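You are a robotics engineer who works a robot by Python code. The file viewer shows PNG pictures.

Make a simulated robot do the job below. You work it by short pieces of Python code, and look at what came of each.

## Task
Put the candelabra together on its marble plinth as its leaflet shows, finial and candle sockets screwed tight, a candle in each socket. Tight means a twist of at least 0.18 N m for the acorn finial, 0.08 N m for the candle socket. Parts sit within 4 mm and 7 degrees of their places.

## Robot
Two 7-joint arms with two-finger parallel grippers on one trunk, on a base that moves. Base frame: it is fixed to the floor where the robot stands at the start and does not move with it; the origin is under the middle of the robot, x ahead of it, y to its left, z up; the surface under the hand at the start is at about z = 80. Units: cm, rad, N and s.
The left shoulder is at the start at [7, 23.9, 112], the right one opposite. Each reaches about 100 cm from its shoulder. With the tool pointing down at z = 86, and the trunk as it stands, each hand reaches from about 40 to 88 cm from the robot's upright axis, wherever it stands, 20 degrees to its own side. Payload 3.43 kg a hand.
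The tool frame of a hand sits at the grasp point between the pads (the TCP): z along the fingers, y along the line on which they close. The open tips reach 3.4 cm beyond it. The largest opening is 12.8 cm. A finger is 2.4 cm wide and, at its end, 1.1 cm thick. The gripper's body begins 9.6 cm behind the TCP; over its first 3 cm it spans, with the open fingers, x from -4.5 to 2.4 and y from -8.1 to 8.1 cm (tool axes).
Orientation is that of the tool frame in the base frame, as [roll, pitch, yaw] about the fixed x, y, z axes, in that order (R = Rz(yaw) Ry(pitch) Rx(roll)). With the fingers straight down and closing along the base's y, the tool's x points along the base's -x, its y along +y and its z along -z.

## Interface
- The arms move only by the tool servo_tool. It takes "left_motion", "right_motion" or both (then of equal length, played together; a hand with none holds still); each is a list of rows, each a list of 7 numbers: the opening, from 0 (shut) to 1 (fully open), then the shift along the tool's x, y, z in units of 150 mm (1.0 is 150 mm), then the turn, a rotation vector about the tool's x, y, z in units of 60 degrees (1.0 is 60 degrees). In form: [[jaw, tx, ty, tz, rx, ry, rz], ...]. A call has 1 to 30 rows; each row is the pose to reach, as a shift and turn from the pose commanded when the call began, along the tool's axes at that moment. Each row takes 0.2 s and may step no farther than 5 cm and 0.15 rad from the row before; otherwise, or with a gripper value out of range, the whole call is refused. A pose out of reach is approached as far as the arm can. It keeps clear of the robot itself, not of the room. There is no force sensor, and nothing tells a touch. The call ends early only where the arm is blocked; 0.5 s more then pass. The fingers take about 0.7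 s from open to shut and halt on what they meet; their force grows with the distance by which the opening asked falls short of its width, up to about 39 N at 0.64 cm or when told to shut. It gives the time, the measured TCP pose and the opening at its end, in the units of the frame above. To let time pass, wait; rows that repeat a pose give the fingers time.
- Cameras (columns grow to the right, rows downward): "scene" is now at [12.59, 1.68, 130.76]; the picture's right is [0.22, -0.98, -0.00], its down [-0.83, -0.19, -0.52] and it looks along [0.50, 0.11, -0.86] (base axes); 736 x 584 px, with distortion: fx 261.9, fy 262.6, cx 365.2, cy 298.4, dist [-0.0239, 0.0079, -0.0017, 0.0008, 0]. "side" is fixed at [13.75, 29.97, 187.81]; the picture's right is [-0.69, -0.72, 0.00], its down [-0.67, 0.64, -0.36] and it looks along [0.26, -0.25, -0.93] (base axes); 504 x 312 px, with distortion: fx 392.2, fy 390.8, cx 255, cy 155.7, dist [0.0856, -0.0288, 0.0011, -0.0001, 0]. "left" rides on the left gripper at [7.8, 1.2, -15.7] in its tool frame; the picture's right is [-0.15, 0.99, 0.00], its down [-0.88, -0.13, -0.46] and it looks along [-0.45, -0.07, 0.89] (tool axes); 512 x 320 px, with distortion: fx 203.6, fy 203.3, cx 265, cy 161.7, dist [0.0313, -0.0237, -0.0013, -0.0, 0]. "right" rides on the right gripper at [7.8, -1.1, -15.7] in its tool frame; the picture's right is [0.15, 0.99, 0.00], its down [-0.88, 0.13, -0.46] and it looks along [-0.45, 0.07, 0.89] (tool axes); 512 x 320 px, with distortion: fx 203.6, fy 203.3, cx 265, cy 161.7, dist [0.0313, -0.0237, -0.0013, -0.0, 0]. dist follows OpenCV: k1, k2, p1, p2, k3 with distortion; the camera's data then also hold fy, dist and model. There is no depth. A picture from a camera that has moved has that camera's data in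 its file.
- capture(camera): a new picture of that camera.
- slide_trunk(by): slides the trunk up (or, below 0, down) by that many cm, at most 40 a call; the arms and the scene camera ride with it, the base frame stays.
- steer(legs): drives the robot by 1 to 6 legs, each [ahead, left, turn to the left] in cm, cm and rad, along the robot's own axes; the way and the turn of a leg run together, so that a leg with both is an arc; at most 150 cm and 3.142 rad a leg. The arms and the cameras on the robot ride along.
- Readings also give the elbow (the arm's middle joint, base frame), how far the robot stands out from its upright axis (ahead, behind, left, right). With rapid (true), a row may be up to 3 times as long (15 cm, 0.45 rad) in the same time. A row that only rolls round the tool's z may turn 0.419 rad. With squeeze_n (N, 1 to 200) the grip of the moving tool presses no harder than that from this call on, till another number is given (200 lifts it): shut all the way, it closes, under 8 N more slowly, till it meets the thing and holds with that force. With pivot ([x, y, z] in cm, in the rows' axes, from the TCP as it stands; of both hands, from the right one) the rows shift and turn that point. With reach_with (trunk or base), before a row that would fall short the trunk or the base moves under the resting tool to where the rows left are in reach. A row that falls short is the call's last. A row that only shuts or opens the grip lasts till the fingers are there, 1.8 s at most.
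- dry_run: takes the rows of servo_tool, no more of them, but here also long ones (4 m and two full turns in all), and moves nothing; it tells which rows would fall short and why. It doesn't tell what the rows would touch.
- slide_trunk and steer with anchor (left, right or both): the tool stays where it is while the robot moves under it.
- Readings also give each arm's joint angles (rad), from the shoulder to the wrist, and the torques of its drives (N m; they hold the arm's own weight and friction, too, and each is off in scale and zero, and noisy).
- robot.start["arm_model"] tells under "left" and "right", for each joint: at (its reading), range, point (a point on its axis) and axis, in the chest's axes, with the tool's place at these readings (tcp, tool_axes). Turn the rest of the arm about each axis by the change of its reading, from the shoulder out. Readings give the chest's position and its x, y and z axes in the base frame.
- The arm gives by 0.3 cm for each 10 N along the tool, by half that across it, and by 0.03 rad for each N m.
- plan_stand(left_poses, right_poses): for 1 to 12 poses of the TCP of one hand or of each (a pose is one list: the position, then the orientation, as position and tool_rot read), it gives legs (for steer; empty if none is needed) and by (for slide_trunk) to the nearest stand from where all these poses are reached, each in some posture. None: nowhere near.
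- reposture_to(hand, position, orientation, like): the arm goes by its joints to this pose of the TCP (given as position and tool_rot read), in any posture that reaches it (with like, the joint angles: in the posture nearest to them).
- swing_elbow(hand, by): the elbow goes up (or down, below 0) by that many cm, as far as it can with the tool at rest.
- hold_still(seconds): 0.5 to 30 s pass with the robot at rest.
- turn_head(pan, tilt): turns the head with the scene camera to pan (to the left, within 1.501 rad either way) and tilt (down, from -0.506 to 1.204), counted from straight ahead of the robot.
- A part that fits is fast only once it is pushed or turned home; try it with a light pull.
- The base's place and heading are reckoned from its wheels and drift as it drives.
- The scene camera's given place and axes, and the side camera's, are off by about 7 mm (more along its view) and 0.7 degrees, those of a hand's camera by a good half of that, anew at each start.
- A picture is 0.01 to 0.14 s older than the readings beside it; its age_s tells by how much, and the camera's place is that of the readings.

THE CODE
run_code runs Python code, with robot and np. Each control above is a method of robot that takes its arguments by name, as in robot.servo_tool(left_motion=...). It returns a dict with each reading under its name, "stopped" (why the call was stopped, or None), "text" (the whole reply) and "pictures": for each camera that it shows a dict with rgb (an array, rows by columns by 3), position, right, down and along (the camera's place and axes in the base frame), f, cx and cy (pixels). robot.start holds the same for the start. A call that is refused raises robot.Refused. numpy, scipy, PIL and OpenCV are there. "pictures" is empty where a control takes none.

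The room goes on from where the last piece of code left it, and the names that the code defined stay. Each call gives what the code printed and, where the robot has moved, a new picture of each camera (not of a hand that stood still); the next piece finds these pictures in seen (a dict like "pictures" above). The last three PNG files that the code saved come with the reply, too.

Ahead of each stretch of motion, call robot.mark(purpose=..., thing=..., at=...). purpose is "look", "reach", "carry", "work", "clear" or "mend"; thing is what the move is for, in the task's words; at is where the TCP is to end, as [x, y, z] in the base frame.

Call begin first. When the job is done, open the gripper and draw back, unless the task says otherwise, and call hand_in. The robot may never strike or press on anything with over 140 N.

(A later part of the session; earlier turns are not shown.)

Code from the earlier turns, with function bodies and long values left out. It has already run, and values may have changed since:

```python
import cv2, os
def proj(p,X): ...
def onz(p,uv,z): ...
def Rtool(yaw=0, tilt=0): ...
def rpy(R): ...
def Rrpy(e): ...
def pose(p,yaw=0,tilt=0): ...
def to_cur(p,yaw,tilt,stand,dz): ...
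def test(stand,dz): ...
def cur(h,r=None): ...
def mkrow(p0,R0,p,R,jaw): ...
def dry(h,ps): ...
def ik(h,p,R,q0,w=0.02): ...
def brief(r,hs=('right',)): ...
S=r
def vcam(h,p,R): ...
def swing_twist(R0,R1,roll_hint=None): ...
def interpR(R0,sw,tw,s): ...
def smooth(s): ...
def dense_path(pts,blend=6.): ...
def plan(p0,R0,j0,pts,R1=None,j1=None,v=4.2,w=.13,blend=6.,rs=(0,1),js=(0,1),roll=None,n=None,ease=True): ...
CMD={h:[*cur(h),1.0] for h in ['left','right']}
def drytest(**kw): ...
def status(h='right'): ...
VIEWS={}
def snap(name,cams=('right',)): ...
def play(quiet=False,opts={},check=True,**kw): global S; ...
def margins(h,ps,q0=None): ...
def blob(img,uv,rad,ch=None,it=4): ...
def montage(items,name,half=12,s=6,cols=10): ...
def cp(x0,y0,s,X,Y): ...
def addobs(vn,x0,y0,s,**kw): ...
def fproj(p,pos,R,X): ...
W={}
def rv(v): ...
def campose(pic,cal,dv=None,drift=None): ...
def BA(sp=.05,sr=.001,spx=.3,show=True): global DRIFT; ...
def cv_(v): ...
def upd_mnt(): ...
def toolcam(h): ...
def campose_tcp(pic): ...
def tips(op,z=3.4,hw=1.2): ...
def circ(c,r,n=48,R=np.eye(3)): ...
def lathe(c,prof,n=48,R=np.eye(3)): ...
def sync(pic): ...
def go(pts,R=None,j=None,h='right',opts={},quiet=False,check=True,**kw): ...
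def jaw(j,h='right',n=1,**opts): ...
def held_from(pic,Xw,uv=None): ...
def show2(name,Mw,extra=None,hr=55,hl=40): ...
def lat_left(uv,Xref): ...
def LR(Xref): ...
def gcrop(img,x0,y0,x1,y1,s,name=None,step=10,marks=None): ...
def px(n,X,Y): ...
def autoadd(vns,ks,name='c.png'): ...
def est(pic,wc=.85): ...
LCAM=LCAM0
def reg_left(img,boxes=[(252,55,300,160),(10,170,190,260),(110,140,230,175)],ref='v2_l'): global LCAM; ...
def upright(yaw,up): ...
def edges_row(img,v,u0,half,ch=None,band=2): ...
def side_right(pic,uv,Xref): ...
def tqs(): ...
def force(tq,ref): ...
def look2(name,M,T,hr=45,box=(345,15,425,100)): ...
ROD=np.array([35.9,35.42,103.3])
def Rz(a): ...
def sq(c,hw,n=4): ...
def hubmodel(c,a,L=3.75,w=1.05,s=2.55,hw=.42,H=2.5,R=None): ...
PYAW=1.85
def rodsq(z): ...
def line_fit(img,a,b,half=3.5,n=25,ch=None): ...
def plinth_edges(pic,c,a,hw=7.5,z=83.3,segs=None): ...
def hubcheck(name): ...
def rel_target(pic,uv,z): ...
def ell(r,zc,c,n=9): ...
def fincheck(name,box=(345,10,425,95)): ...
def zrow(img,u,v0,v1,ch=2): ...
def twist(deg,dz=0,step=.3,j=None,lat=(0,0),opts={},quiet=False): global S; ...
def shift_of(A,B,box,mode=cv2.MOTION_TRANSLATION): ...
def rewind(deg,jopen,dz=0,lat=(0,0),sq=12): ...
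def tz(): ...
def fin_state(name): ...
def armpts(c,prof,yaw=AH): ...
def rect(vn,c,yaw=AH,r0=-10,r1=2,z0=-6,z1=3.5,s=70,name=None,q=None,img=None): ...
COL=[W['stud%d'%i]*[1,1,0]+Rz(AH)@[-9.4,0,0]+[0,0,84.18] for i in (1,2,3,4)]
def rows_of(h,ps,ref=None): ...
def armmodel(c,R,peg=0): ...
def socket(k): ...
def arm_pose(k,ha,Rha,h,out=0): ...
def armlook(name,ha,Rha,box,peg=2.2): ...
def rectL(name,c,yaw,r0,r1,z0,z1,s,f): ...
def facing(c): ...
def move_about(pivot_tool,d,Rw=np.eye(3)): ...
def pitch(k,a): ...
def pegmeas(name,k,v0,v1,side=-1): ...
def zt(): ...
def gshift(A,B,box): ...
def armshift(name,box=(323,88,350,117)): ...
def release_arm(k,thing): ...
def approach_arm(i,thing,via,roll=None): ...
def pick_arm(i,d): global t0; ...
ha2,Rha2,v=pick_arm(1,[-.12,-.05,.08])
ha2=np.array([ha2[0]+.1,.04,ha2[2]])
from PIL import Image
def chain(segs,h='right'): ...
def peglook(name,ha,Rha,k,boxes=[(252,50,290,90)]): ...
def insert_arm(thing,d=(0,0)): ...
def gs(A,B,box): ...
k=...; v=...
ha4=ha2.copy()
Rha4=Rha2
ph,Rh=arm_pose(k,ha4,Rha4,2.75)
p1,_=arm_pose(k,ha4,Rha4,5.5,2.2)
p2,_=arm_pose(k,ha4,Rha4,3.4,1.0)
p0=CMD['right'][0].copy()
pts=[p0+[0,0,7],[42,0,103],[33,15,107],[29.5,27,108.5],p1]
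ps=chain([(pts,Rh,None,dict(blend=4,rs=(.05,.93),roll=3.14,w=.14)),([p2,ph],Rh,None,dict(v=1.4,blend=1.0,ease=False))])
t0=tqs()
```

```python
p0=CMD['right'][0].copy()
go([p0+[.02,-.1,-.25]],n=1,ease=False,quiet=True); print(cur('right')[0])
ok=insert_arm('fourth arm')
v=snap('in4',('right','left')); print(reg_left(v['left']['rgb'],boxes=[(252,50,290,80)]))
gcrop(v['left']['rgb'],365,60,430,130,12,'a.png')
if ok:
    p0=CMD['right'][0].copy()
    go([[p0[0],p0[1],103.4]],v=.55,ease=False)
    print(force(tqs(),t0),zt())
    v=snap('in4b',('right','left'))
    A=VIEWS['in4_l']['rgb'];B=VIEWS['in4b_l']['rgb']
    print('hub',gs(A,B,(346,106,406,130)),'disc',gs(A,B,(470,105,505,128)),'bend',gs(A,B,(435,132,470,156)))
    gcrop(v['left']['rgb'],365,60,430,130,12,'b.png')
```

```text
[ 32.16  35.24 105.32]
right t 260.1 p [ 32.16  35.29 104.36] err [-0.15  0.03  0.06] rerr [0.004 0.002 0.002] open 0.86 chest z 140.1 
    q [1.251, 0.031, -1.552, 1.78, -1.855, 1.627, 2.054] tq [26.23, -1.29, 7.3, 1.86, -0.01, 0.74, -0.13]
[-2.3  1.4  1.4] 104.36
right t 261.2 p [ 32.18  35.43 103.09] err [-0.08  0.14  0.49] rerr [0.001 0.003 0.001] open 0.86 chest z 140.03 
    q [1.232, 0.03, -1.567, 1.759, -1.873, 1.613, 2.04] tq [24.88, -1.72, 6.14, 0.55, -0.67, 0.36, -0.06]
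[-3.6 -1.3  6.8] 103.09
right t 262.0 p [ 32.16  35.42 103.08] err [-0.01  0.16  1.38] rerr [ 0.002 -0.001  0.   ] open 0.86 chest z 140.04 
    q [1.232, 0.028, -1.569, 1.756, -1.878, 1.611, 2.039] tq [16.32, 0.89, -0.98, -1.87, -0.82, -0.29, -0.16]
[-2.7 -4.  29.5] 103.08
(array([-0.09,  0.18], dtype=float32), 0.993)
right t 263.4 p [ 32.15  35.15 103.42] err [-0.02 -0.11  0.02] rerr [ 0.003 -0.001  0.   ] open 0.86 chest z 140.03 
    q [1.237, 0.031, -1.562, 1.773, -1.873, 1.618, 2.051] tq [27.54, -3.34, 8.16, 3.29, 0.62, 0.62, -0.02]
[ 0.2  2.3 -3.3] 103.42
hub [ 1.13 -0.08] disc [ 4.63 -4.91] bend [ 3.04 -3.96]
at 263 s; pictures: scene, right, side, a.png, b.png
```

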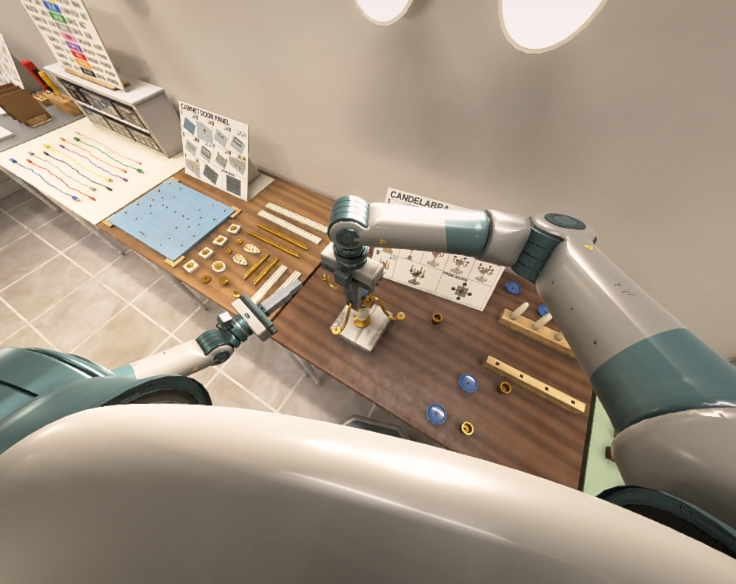

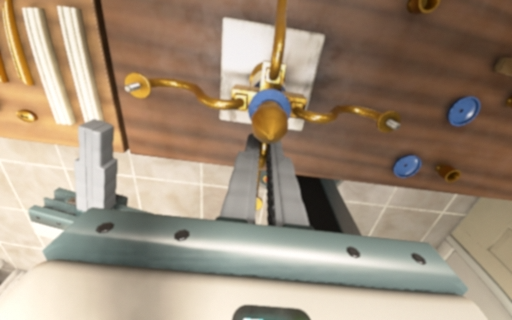

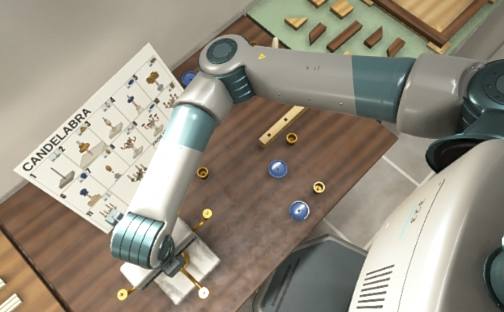

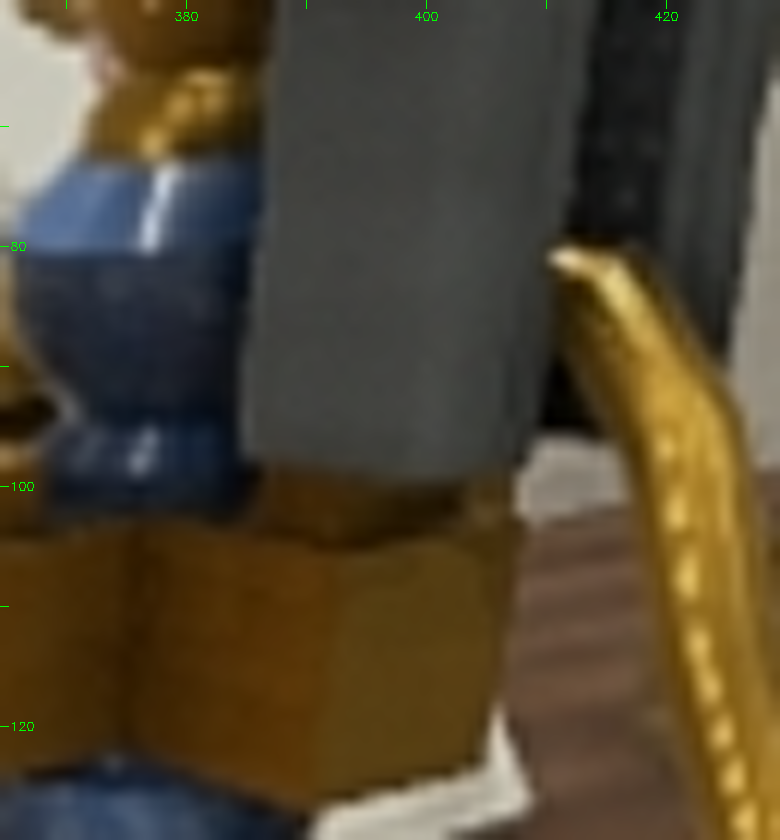

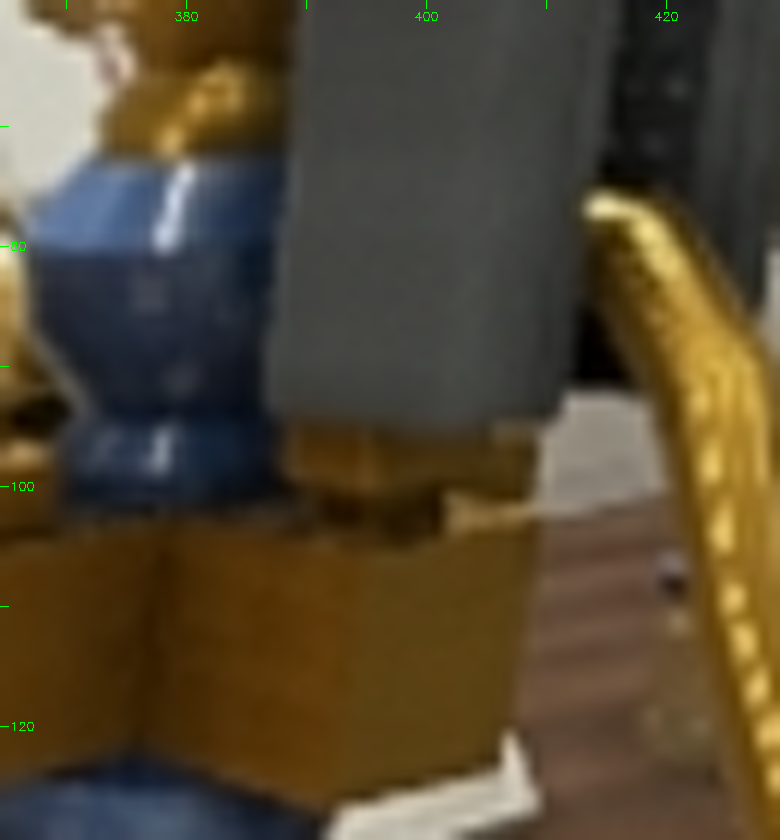

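```python
print({k:np.round(v,2) for k,v in W.items()})
gcrop(VIEWS['g_arm3_r']['rgb'],345,25,505,120,8,'a.png',step=20)
best=[]
for n,pic in VIEWS.items():
    if pic.get('cam') in('right','left'):
        try: q=cv_(n)
        except Exception: continue
        for nm in ['pan1','pan2','pan3','pan4']:
            X=np.array(W[nm]); d=X-q['position']; zc=d@q['along']
            if zc>3:
                uv=proj(q,X[None])[0]
                if 15<uv[0]<497 and 15<uv[1]<200: best.append((round(float(np.linalg.norm(d)),1),round(float(np.degrees(np.arcsin(-d[2]/np.linalg.norm(d))))),n,nm,uv.round()))
best.sort(key=lambda t:t[0])
for b in best[:14]: print(b)
print()
for b in sorted(best,key=lambda t:t[1])[:6]: print(b)
print([b for b in best if b[3]=='pan3'][:4]);print([b for b in best if b[3]=='pan4'][:4])
```

```text
{'foot': array([41.77,  8.46, 82.87]), 'pan1': array([36.64, -1.22, 80.31]), 'pan2': array([23.92,  3.13, 80.31]), 'pan3': array([77.07, -2.56, 80.28]), 'pan4': array([ 73.34, -14.95,  80.32]), 'bead': array([30.84, 12.87, 81.49]), 'ball': array([22.4 , 11.6 , 83.31]), 'hub': array([ 30.64, -13.77,  82.44]), 'vase': array([ 25.19, -25.94,  87.92]), 'sockA': array([49.93, 15.48, 83.24]), 'sockB': array([ 40.12, -10.08,  83.37]), 'sockC': array([24.55, -4.98, 83.29]), 'sockD': array([ 71.27, -24.35,  83.14]), 'finial': array([ 34.9 , -24.16,  85.01]), 'stud1': array([54.59, -5.48, 85.12]), 'stud2': array([ 54.77, -12.46,  85.07]), 'stud3': array([ 55.  , -19.41,  85.08]), 'stud4': array([ 55.21, -26.35,  85.16]), 'cand1': array([63.  , -5.18, 92.38]), 'cand2': array([ 63.32, -12.25,  92.29]), 'cand3': array([ 63.52, -19.27,  92.33]), 'pl_fl': array([43.1 , 43.05, 83.13]), 'pl_fr': array([43.48, 28.29, 83.25]), 'pl_nr': array([28.75, 27.82, 83.13]), 'rodtop': array([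 35.99,  35.32, 103.15]), 'leaf_r': array([62.01,  3.42, 80.39]), 'leaf_l': array([55.03, 44.88, 80.5 ]), 'rackA_fl': array([46.2 , -2.76, 84.18]), 'rackC_fl': array([64.88, -2.14, 83.57]), 'rodbase': array([35.87, 35.41, 83.38]), 'leaf_tr': array([ 76.77,   5.99, 106.4 ]), 'pl_nl': array([28.25, 42.53, 83.25]), 'leaf_tl': array([ 70.27,  47.42, 106.06])}
Traceback (most recent call last):
  File "code103", line 12, in <module>
    if 15<uv[0]<497 and 15<uv[1]<200: best.append((round(float(np.linalg.norm(d)),1),round(float(np.degrees(np.arcsin(-d[2]/np.linalg.norm(d))))),n,nm,uv.round()))
          ~~^^^
IndexError: invalid index to scalar variable.
at 263 s; pictures: a.png
```

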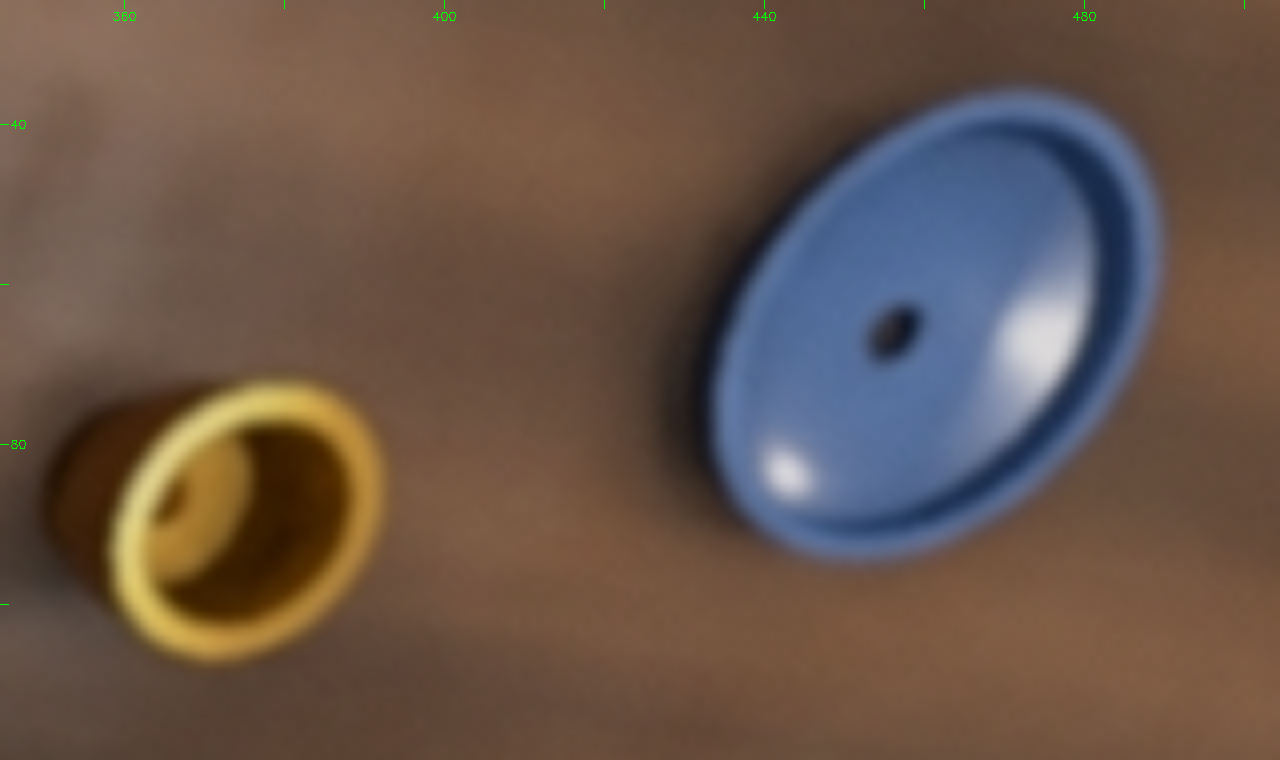

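```python
def pj(q,X): return np.array(proj(q,np.array(X))).reshape(-1,2)
def seen_in(X,maxv=205):
    out=[]
    for n,pic in VIEWS.items():
        if pic.get('cam') in('right','left'):
            try: q=cv_(n)
            except Exception: continue
            d=np.array(X)-q['position']; zc=d@q['along']
            if zc>3:
                uv=pj(q,X)[0]
                if 15<uv[0]<497 and 15<uv[1]<maxv: out.append((round(float(np.linalg.norm(d)),1),round(float(np.degrees(np.arcsin(-d[2]/np.linalg.norm(d))))),n,uv.round()))
    return sorted(out,key=lambda t:t[0])
for nm in ['pan1','pan2','pan3','pan4']:
    L=seen_in(W[nm]); print(nm); 
    for b in L[:7]: print('  ',b)
    for b in sorted([l for l in L if l[0]<60],key=lambda t:t[1])[:3]: print('  low',b)
```

```text
pan1
   (15.9, 63, 'g_foot_r', array([339.,  26.]))
   (22.5, 57, 'g_bead_r', array([107.,  35.]))
   (24.1, 76, 'g_arm1_r', array([323.,  44.]))
   (26.0, 61, 'a_bead_r', array([134.,  38.]))
   (26.0, 47, 'g_hub_r', array([384., 176.]))
   (26.8, 61, 'g_arm2_r', array([392.,  56.]))
   (26.9, 77, 'g_arm1b_r', array([317.,  45.]))
  low (38.0, 43, 'a_fin_r', array([386., 200.]))
  low (28.2, 44, 'g_ball_r', array([ 74., 128.]))
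  low (50.6, 44, 'h_hub6_r', array([34., 71.]))
pan2
   (20.8, 71, 'g_ball_r', array([195.,  82.]))
   (23.9, 36, 'g_foot_r', array([496.,  87.]))
   (24.7, 51, 'g_hub_r', array([456.,  34.]))
   (25.2, 73, 'a_ball_r', array([200.,  79.]))
   (27.7, 56, 'a_hub_r', array([422.,  39.]))
   (27.9, 46, 'v2_r', array([453.,  54.]))
   (40.4, 40, 'a_fin_r', array([476., 146.]))
  low (41.7, 34, 'g_arm4_r', array([455.,  50.]))
  low (23.9, 36, 'g_foot_r', array([496.,  87.]))
  low (41.0, 38, 'g_vase_r', array([449., 190.]))
pan3
   (40.1, 21, 'g_foot_r', array([142., 125.]))
   (62.2, 47, 'v1_r', array([120., 111.]))
   (82.3, 62, 's1_r', array([288., 160.]))
   (82.7, 62, 'v0_r', array([197., 142.]))
   (83.9, 55, 's1_l', array([188., 167.]))
   (90.5, 16, 'a_vase_l', array([390., 113.]))
   (90.5, 16, 'a_arm4_l', array([391., 113.]))
  low (40.1, 21, 'g_foot_r', array([142., 125.]))
pan4
   (54.5, 20, 'g_bead_r', array([263., 160.]))
   (55.0, 55, 's0_r', array([256., 189.]))
   (56.1, 24, 'a_bead_r', array([ 24., 133.]))
   (60.2, 49, 'v1_r', array([70., 57.]))
   (71.9, 33, 'h_vase5_r', array([141.,  89.]))
   (72.8, 34, 'h_bead3_r', array([86., 56.]))
   (73.2, 34, 'h_bead2_r', array([81., 52.]))
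  low (54.5, 20, 'g_bead_r', array([263., 160.]))
  low (56.1, 24, 'a_bead_r', array([ 24., 133.]))
  low (55.0, 55, 's0_r', array([256., 189.]))
at 263 s; pictures: none, as the robot has not moved
```

```python
from scipy.optimize import least_squares
def blue_contour(img,c,rad):
    "sub-pixel outline of a blue thing round the pixel c"
    I=img.astype(np.float32); b=cv2.GaussianBlur(I[...,2]-I[...,0],(0,0),.5)
    from scipy.ndimage import map_coordinates
    out=[]
    for a in np.linspace(0,2*np.pi,48,endpoint=False):
        t=np.arange(rad*.3,rad,.1); u=c[0]+t*np.cos(a); v=c[1]+t*np.sin(a)
        if u.min()<1 or v.min()<1 or u.max()>img.shape[1]-2 or v.max()>img.shape[0]-2: continue
        s=map_coordinates(b,[v,u],order=1); idx=np.where(s>22)[0]
        if len(idx)==0 or idx[-1]>len(t)-25: continue
        i=idx[-1]; hi=s[max(0,i-30):i+1].max(); lo=s[i+20:i+30].mean() if i+30<len(s) else s[-1]; th=(hi+lo)/2
        j=np.where(s[:i+25]>th)[0][-1]; out.append((u[j],v[j]))
    return np.array(out)
def onplane(q,uv,z): return np.array([onz(q,u,z) for u in uv])
for nm,vs in [('pan1',['g_arm1_r','g_arm2_r','g_arm3_r','g_hub_r','g_ball_r','a_bead_r','g_arm1b_r']),('pan2',['g_ball_r','a_ball_r','a_hub_r','v2_r','g_hub_r'])]:
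    D=[]
    for n in vs:
        q=cv_(n); c=pj(q,W[nm]+[0,0,.4])[0]; r=np.abs(pj(q,circ(W[nm]+[0,0,.5],3,24))-c).max()*1.35
        D.append((q,blue_contour(VIEWS[n]['rgb'],c,r)))
    def res(x):
        out=[]
        for q,uv in D:
            P=onplane(q,uv,x[2]); out+=list(np.hypot(P[:,0]-x[0],P[:,1]-x[1])-x[3])
        return np.array(out)
    s=least_squares(res,[*W[nm][:2],81,3],loss='soft_l1',f_scale=.08); print(nm,s.x.round(2),np.std(s.fun).round(3),[len(d[1]) for d in D])
    x=s.x
q=cv_('g_foot_r'); 
gcrop(VIEWS['g_foot_r']['rgb'],290,0,390,75,10,'a.png',marks=pj(q,np.vstack([circ([36.64,-1.22,x[2]],x[3],48)])))
gcrop(VIEWS['g_foot_r']['rgb'],120,108,165,140,22,'b.png')
gcrop(VIEWS['in4_l']['rgb'],400,90,450,120,20,'c.png')
```

```text
pan1 [36.58 -1.19 81.07  2.68] 0.154 [39, 48, 48, 48, 48, 35, 40]
pan2 [23.94  3.12 81.05  2.67] 0.095 [48, 48, 37, 42, 24]
at 263 s; pictures: a.png, b.png, c.png
```

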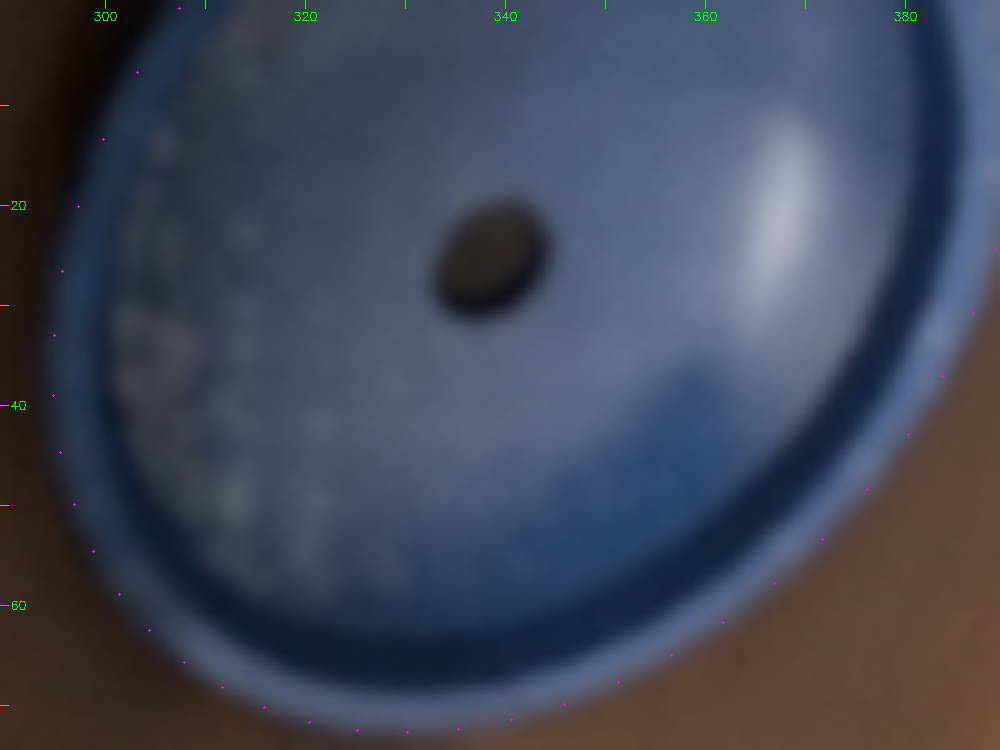

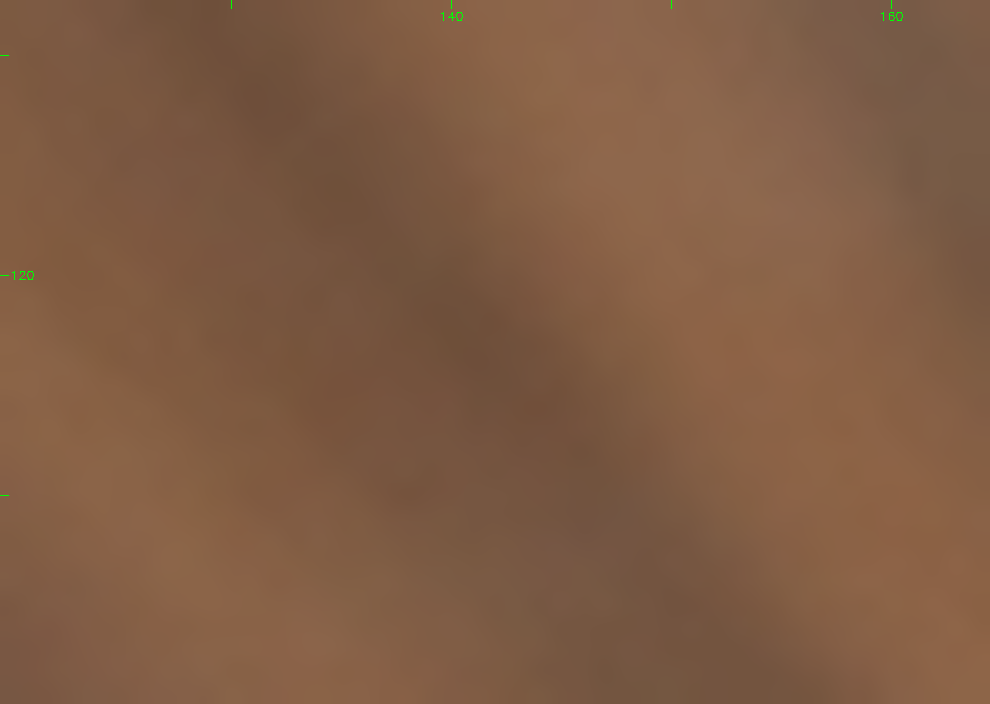

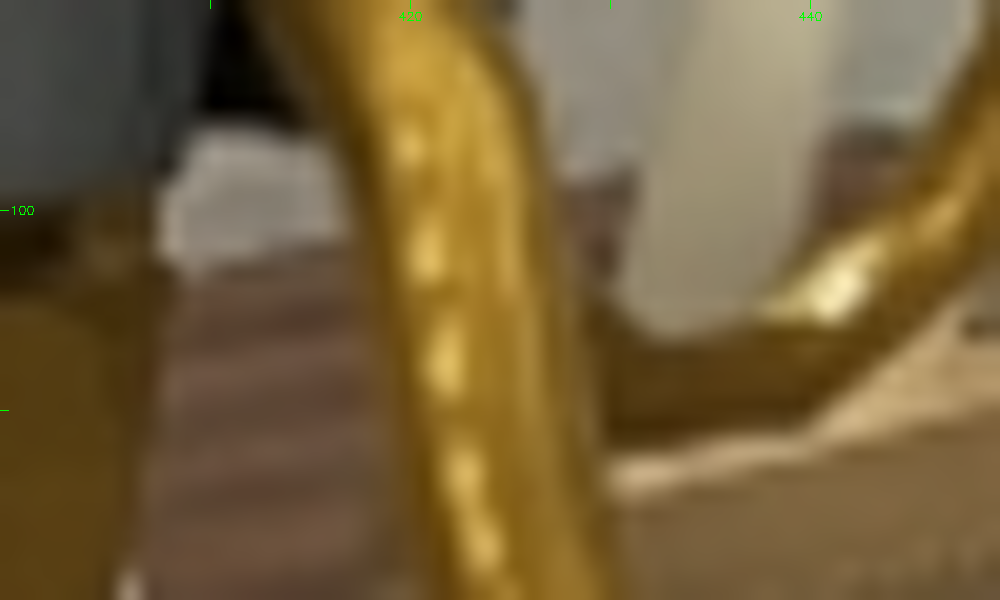

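```python
for n in ['g_foot_r','g_bead_r','g_hub_r','g_ball_r','g_fin_r']:
    if n in VIEWS: p,R=VIEWS[n]['tcp']; print(n,p,R[:,2].round(2),VIEWS[n]['open'],round(np.degrees(np.arctan2(-R[1,0],-R[0,0]))))
def stud(k,z=100.25,r=11.9): return np.r_[ROD[:2],z]+Rz(PYAW+90*k)@[r,0,0]
def studM(c): return np.vstack([circ(np.r_[c[:2],98.75],1.05,24),circ(np.r_[c[:2],100.25],.25,10)])
from PIL import ImageDraw
def tile(ims,name,cols):
    w=max(i.width for i in ims);h=max(i.height for i in ims); rows=(len(ims)+cols-1)//cols
    T=Image.new('RGB',(w*cols,h*rows))
    for i,im in enumerate(ims): T.paste(im,(w*(i%cols),h*(i//cols)))
    T.save(name)
ims=[]
for k_ in range(4):
    for n in ['chk2_r','in2d_r','h_arm3_r','in3d_r','h_arm4_r','in4b_r']:
        q=cv_(n); c=pj(q,stud(k_,99.3))[0]
        if 20<c[0]<490 and 14<c[1]<150 and not(k_==3 and n in('chk2_r','in2d_r')) and not (k_==1 and n[:4] in('chk2','in2d','h_ar','in3d') and n!='h_arm4_r') and k_!=2:
            gcrop(VIEWS[n]['rgb'],int(c[0])-18,int(c[1])-18,int(c[0])+18,int(c[1])+18,10,'t.png',marks=pj(q,studM(stud(k_)))); im=Image.open('t.png').copy(); ImageDraw.Draw(im).text((5,340),'%d %s'%(k_,n)); ims.append(im)
tile(ims,'a.png',4)
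```

```text
g_foot_r [41.5   6.99 85.34] [ 0.09  0.49 -0.87] 2.94 80
g_bead_r [30.91 12.87 83.69] [ 0. -0. -1.] 3.87 52
g_hub_r [ 30.84 -13.95  84.03] [-0.  0. -1.] 7.22 -17
g_ball_r [22.6  11.43 84.54] [ 0. -0. -1.] 3.4 45
g_fin_r [ 34.99 -24.16  84.52] [-0.  0. -1.] 2.69 20
at 263 s; pictures: t.png, a.png
```

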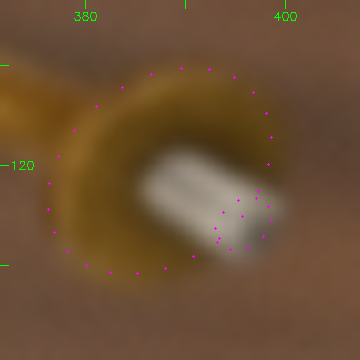

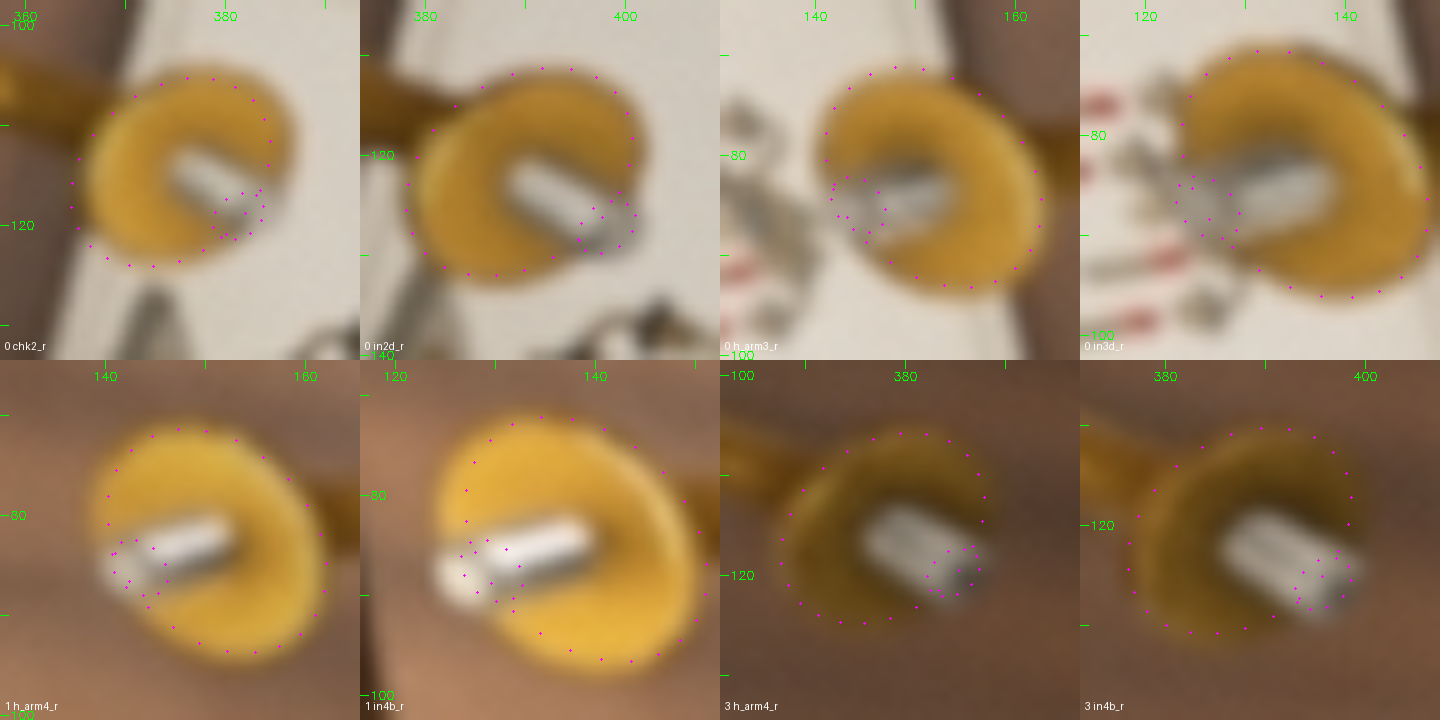

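```python
p0=CMD['right'][0].copy()
robot.mark(purpose='work',thing='fourth arm',at=[32.15,35.3,103.0])
go([[p0[0],p0[1]+.04,102.45]],v=.45,ease=False)
print(force(tqs(),t0),zt())
p0=CMD['right'][0].copy(); R0=CMD['right'][1]
robot.mark(purpose='clear',thing='fourth arm',at=list(map(float,p0+[0,0,5])))
play(check=False,quiet=True,right=[(p0+[0,0,.15],R0,2.6/12.8),(p0+[0,0,.4],R0,2.6/12.8)]); status()
PAN={1:np.array([36.6,-1.2,81.07]),2:np.array([23.93,3.12,81.07]),3:np.r_[W['pan3'][:2],81.07],4:np.r_[W['pan4'][:2],81.07]}
PR=2.67; GZ=83.7
p0=CMD['right'][0].copy(); Rg=Rtool(-155,0); pg=np.r_[PAN[2][:2],GZ]
pts=[p0+[-.4,0,5],[28,24,106],[25,11,96],pg+[0,0,4.0]]
ps=plan(*CMD['right'],pts,Rg,7.2/12.8,blend=3.5,rs=(.15,.8),js=(.35,.7)); print(margins('right',ps))
robot.mark(purpose='reach',thing='first drip pan',at=list(map(float,pg)))
play(right=ps)
def panfit(name,C,z=None,fixr=PR,q=None,img=None):
    "centre of the pan's rim from its outline"
    q=q or cv_(name); img=VIEWS[name]['rgb'] if img is None else img
    c=pj(q,C)[0]; r=np.abs(pj(q,circ(np.array(C),PR,24))-c).max()*1.3
    uv=blue_contour(img,c,r)
    def res(x):
        P=onplane(q,uv,x[2] if z is None else z); return np.hypot(P[:,0]-x[0],P[:,1]-x[1])-fixr
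    s=least_squares(res,np.array(C,float),loss='cauchy',f_scale=.04); return s.x,np.median(np.abs(s.fun)).round(3),uv
v=snap('a_pan2',('right','left'))
X,e,uv=panfit('a_pan2_r',PAN[2],81.07); print(X,e,len(uv),'from tcp',X-campose_tcp(v['right'])[0],campose_tcp(v['right'])[0]-CMD['right'][0])
print(panfit('a_pan2_r',PAN[2])[:2])
gcrop(v['right']['rgb'],205,70,325,180,9,'a.png',marks=pj(cv_('a_pan2_r'),circ(X,PR,48)))
gcrop(v['left']['rgb'],275,20,512,165,6,'b.png')
```

```text
right t 264.3 p [ 32.14  35.36 102.81] err [-0.03  0.06  0.36] rerr [ 0.003 -0.005  0.002] open 0.86 chest z 140.11 
    q [1.232, 0.028, -1.567, 1.763, -1.88, 1.616, 2.047] tq [21.8, -4.1, 4.54, 1.64, 0.33, -0.44, -0.08]
[ 1.8 -2.2 11. ] 102.81
right t 265.3 p [ 31.96  35.3  102.85] err [-0.21  0.   -0.  ] rerr [ 0.003 -0.005  0.002] open 2.65 chest z 140.09 
    q [1.23, 0.03, -1.571, 1.766, -1.881, 1.614, 2.051] tq [26.65, -3.86, 8.24, 1.98, 0.42, 0.17, 0.0]
[54.3, 52.9, 49.2, 45.5, 42.0, 39.5, 37.6, 35.9, 34.8, 34.5, 34.9, 35.5, 35.7]
right t 268.3 p [23.71  2.87 87.74] err [-0.22 -0.25  0.04] rerr [-0.     0.002 -0.   ] open 7.17 chest z 140.18 
    q [0.958, 0.632, -2.026, 2.384, -2.512, 1.45, 1.854] tq [16.92, 3.65, 2.82, 5.78, 0.24, 0.09, -0.14]
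[24.025  3.176 81.07 ] 0.033 48 from tcp [ 0.184  0.086 -6.788] [-0.089 -0.03   0.158]
(array([24.101,  3.225, 81.326]), np.float64(0.02))
at 268 s; pictures: scene, right, left, side, a.png, b.png
```

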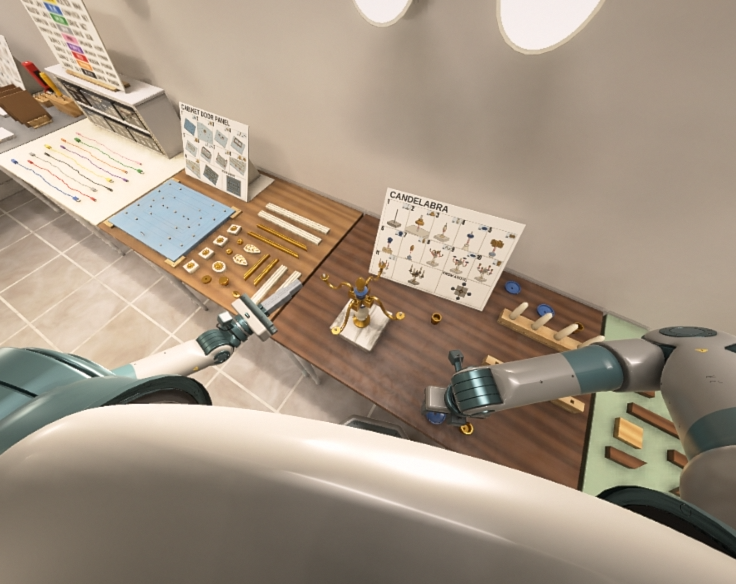

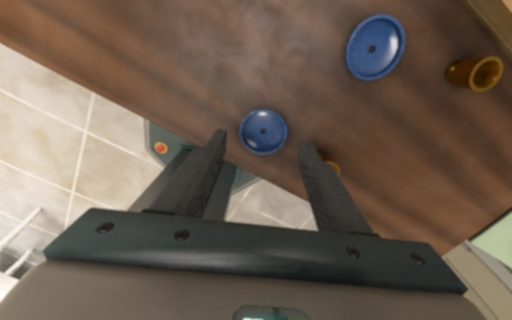

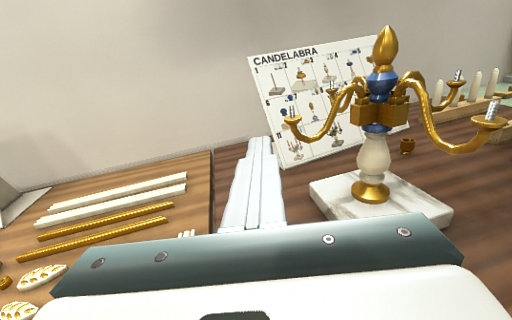

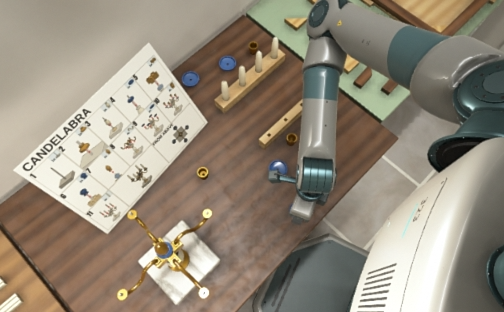

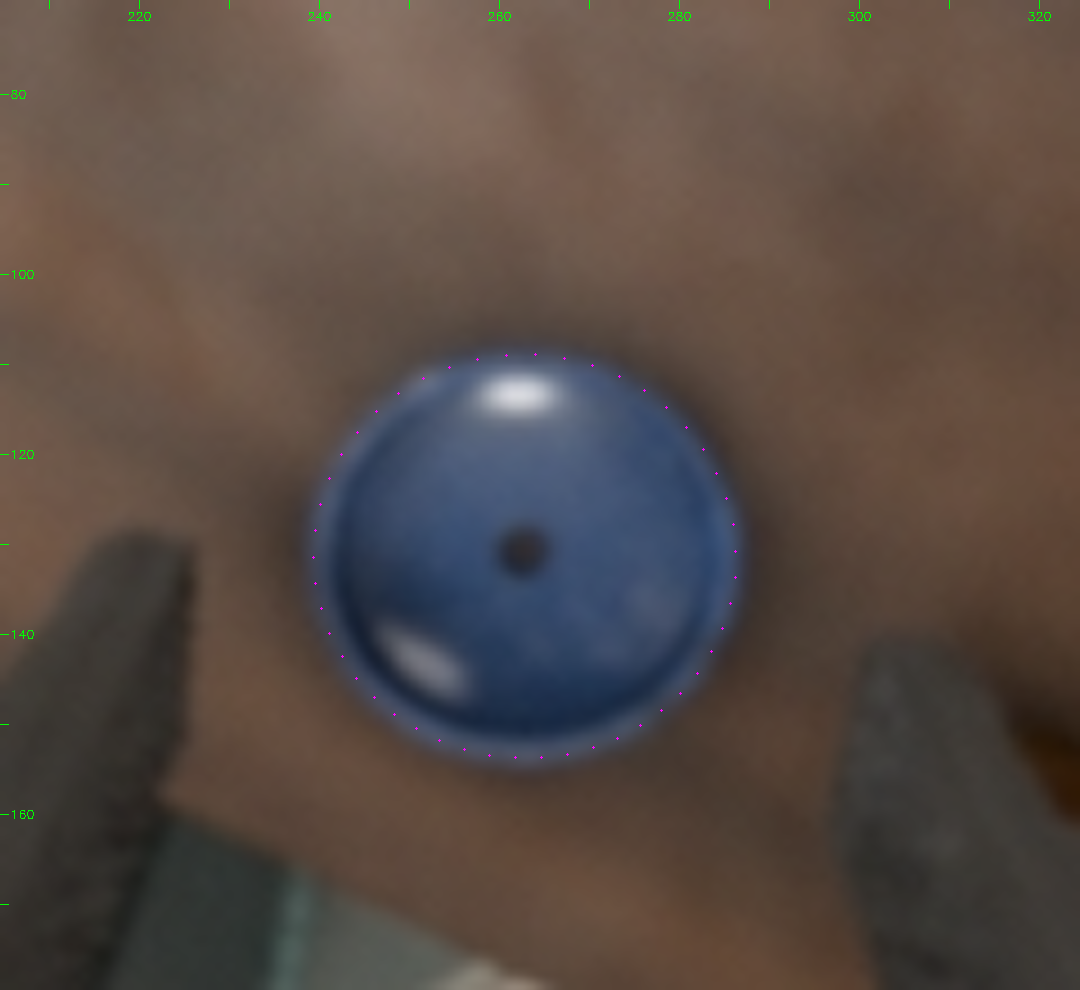

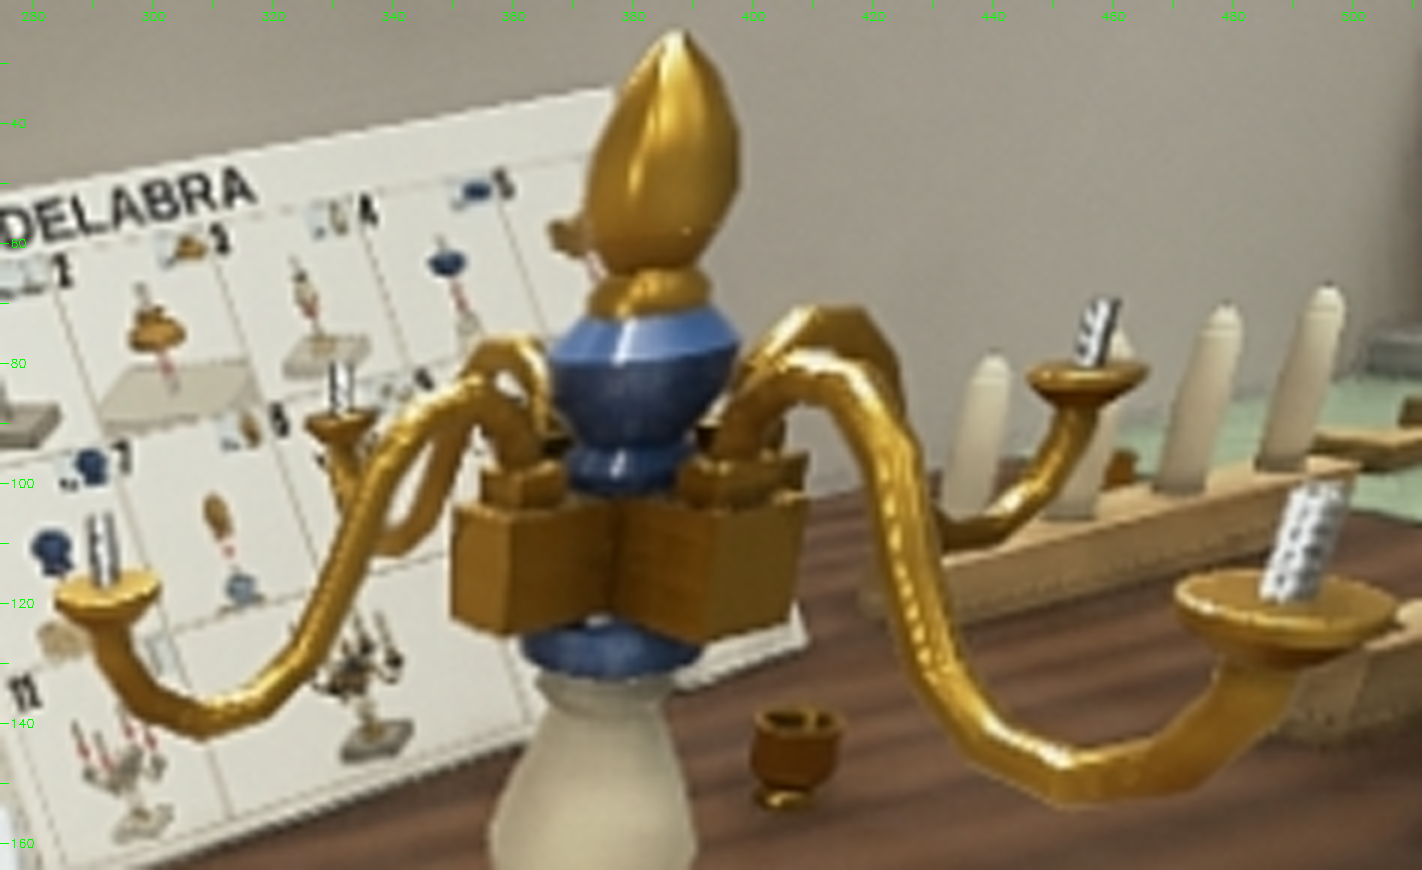

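```python
PR=2.7
go([[24.08,3.22,GZ]],v=1.6,j=6.4/12.8)
t0=tqs()
jaw(0,n=2,squeeze_n=10)
print(force(tqs(),t0))
v=snap('g_pan2',('right',))
gcrop(v['right']['rgb'],205,85,325,195,9,'a.png')
```

```text
right t 269.8 p [24.04  3.14 83.71] err [-0.04 -0.08  0.01] rerr [-0.001 -0.002 -0.001] open 6.49 chest z 140.15 
    q [0.915, 0.621, -2.051, 2.276, -2.562, 1.374, 1.82] tq [16.36, 4.36, 3.22, 6.01, 0.21, -0.01, -0.15]
right t 271.2 p [24.03  3.18 83.72] err [-0.05 -0.04  0.02] rerr [-0.002 -0.001 -0.003] open 5.3 chest z 140.15 
    q [0.915, 0.621, -2.049, 2.274, -2.559, 1.374, 1.819] tq [17.48, 3.82, 2.7, 5.77, 0.34, 0.28, -0.1]
[-0.6  1.  -0.9]
at 271 s; pictures: scene, right, left, side, a.png
```

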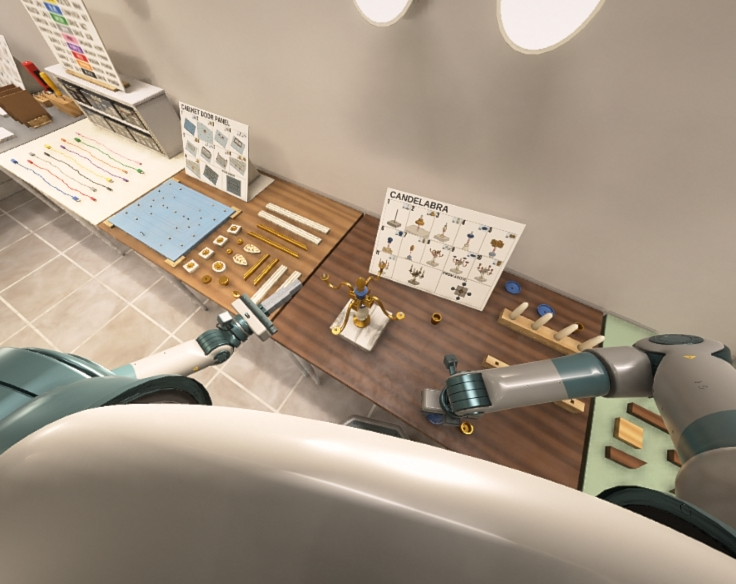

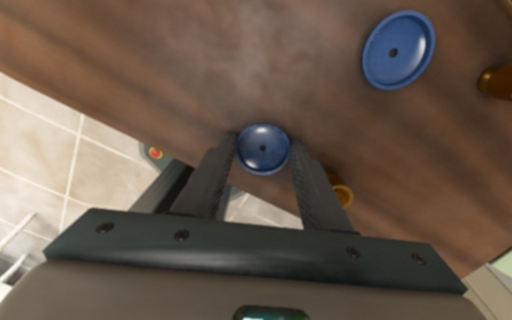

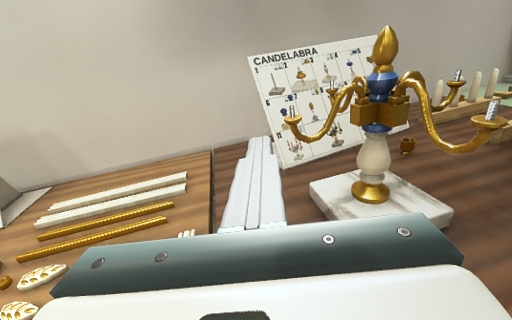

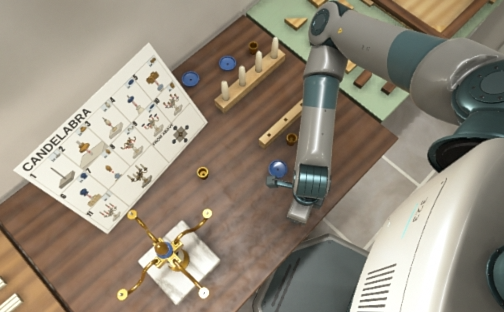

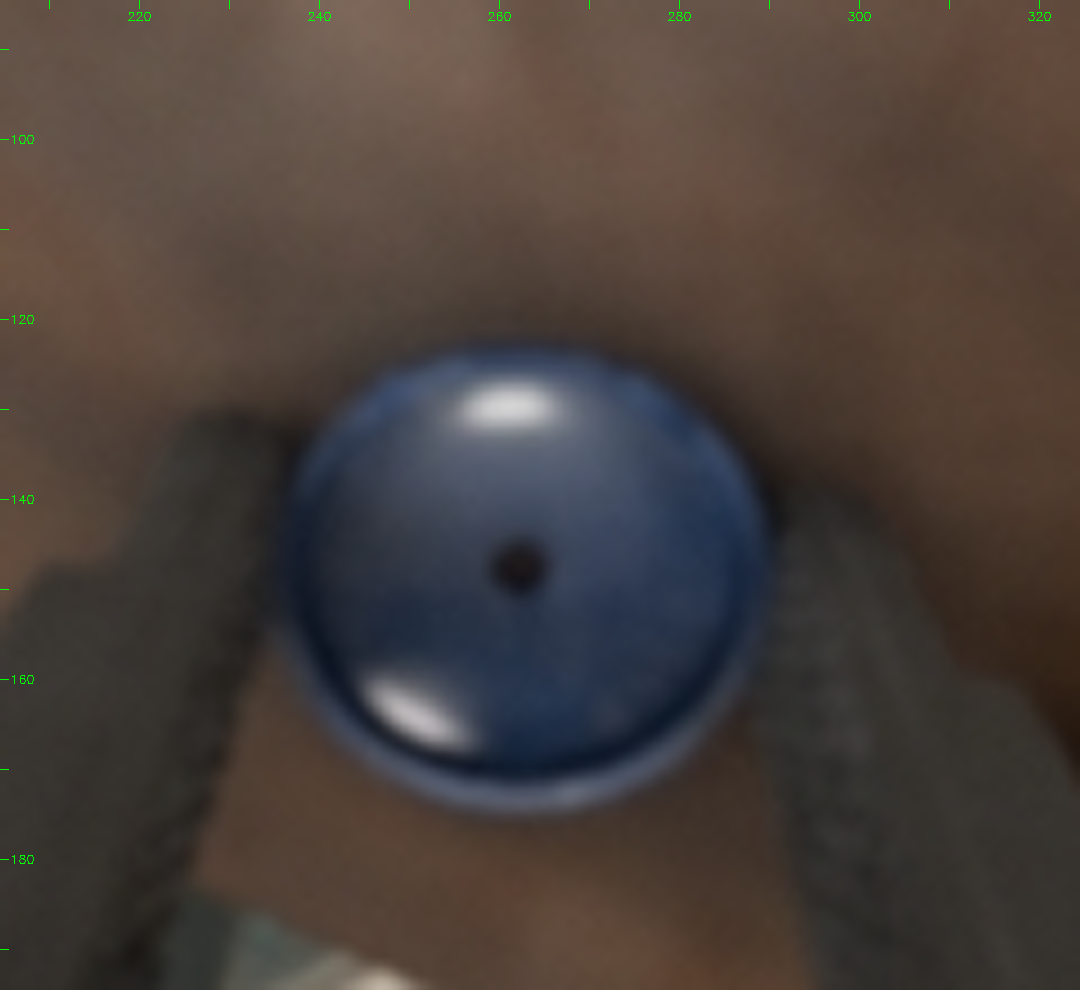

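```python
v=snap('studs',('left',)); LB=[(252,50,290,80)]
print(reg_left(v['left']['rgb'],boxes=LB))
def face(c): e,rg=LR(c); return np.degrees(np.arctan2(rg[1],rg[0]))
STUD={k_:stud(k_,100.25,12.0) for k_ in range(4)}
ims=[]
for k_ in range(4):
    c=np.r_[STUD[k_][:2],98.75]
    ims.append(Image.fromarray(rect(None,c,face(c),-1.6,1.6,-1,2.2,170,None,q=LCAM,img=v['left']['rgb'])))
tile(ims,'a.png',2)
pic=VIEWS['g_pan2_r']; uvh=blob(pic['rgb'],(262.3,147.5),5.5,2); print(uvh)
p,R=est(pic,.5); hp=held_from(pic,np.r_[24.02,3.18,80.25],uvh); print(hp)
```

```text
(array([ 0.31, -0.26], dtype=float32), 0.99)
[262.127 147.798]
held [-0.038 -0.038  3.422] -> [-0.222  0.016  3.423]
[-0.222  0.016  3.423]
at 271 s; pictures: a.png
```

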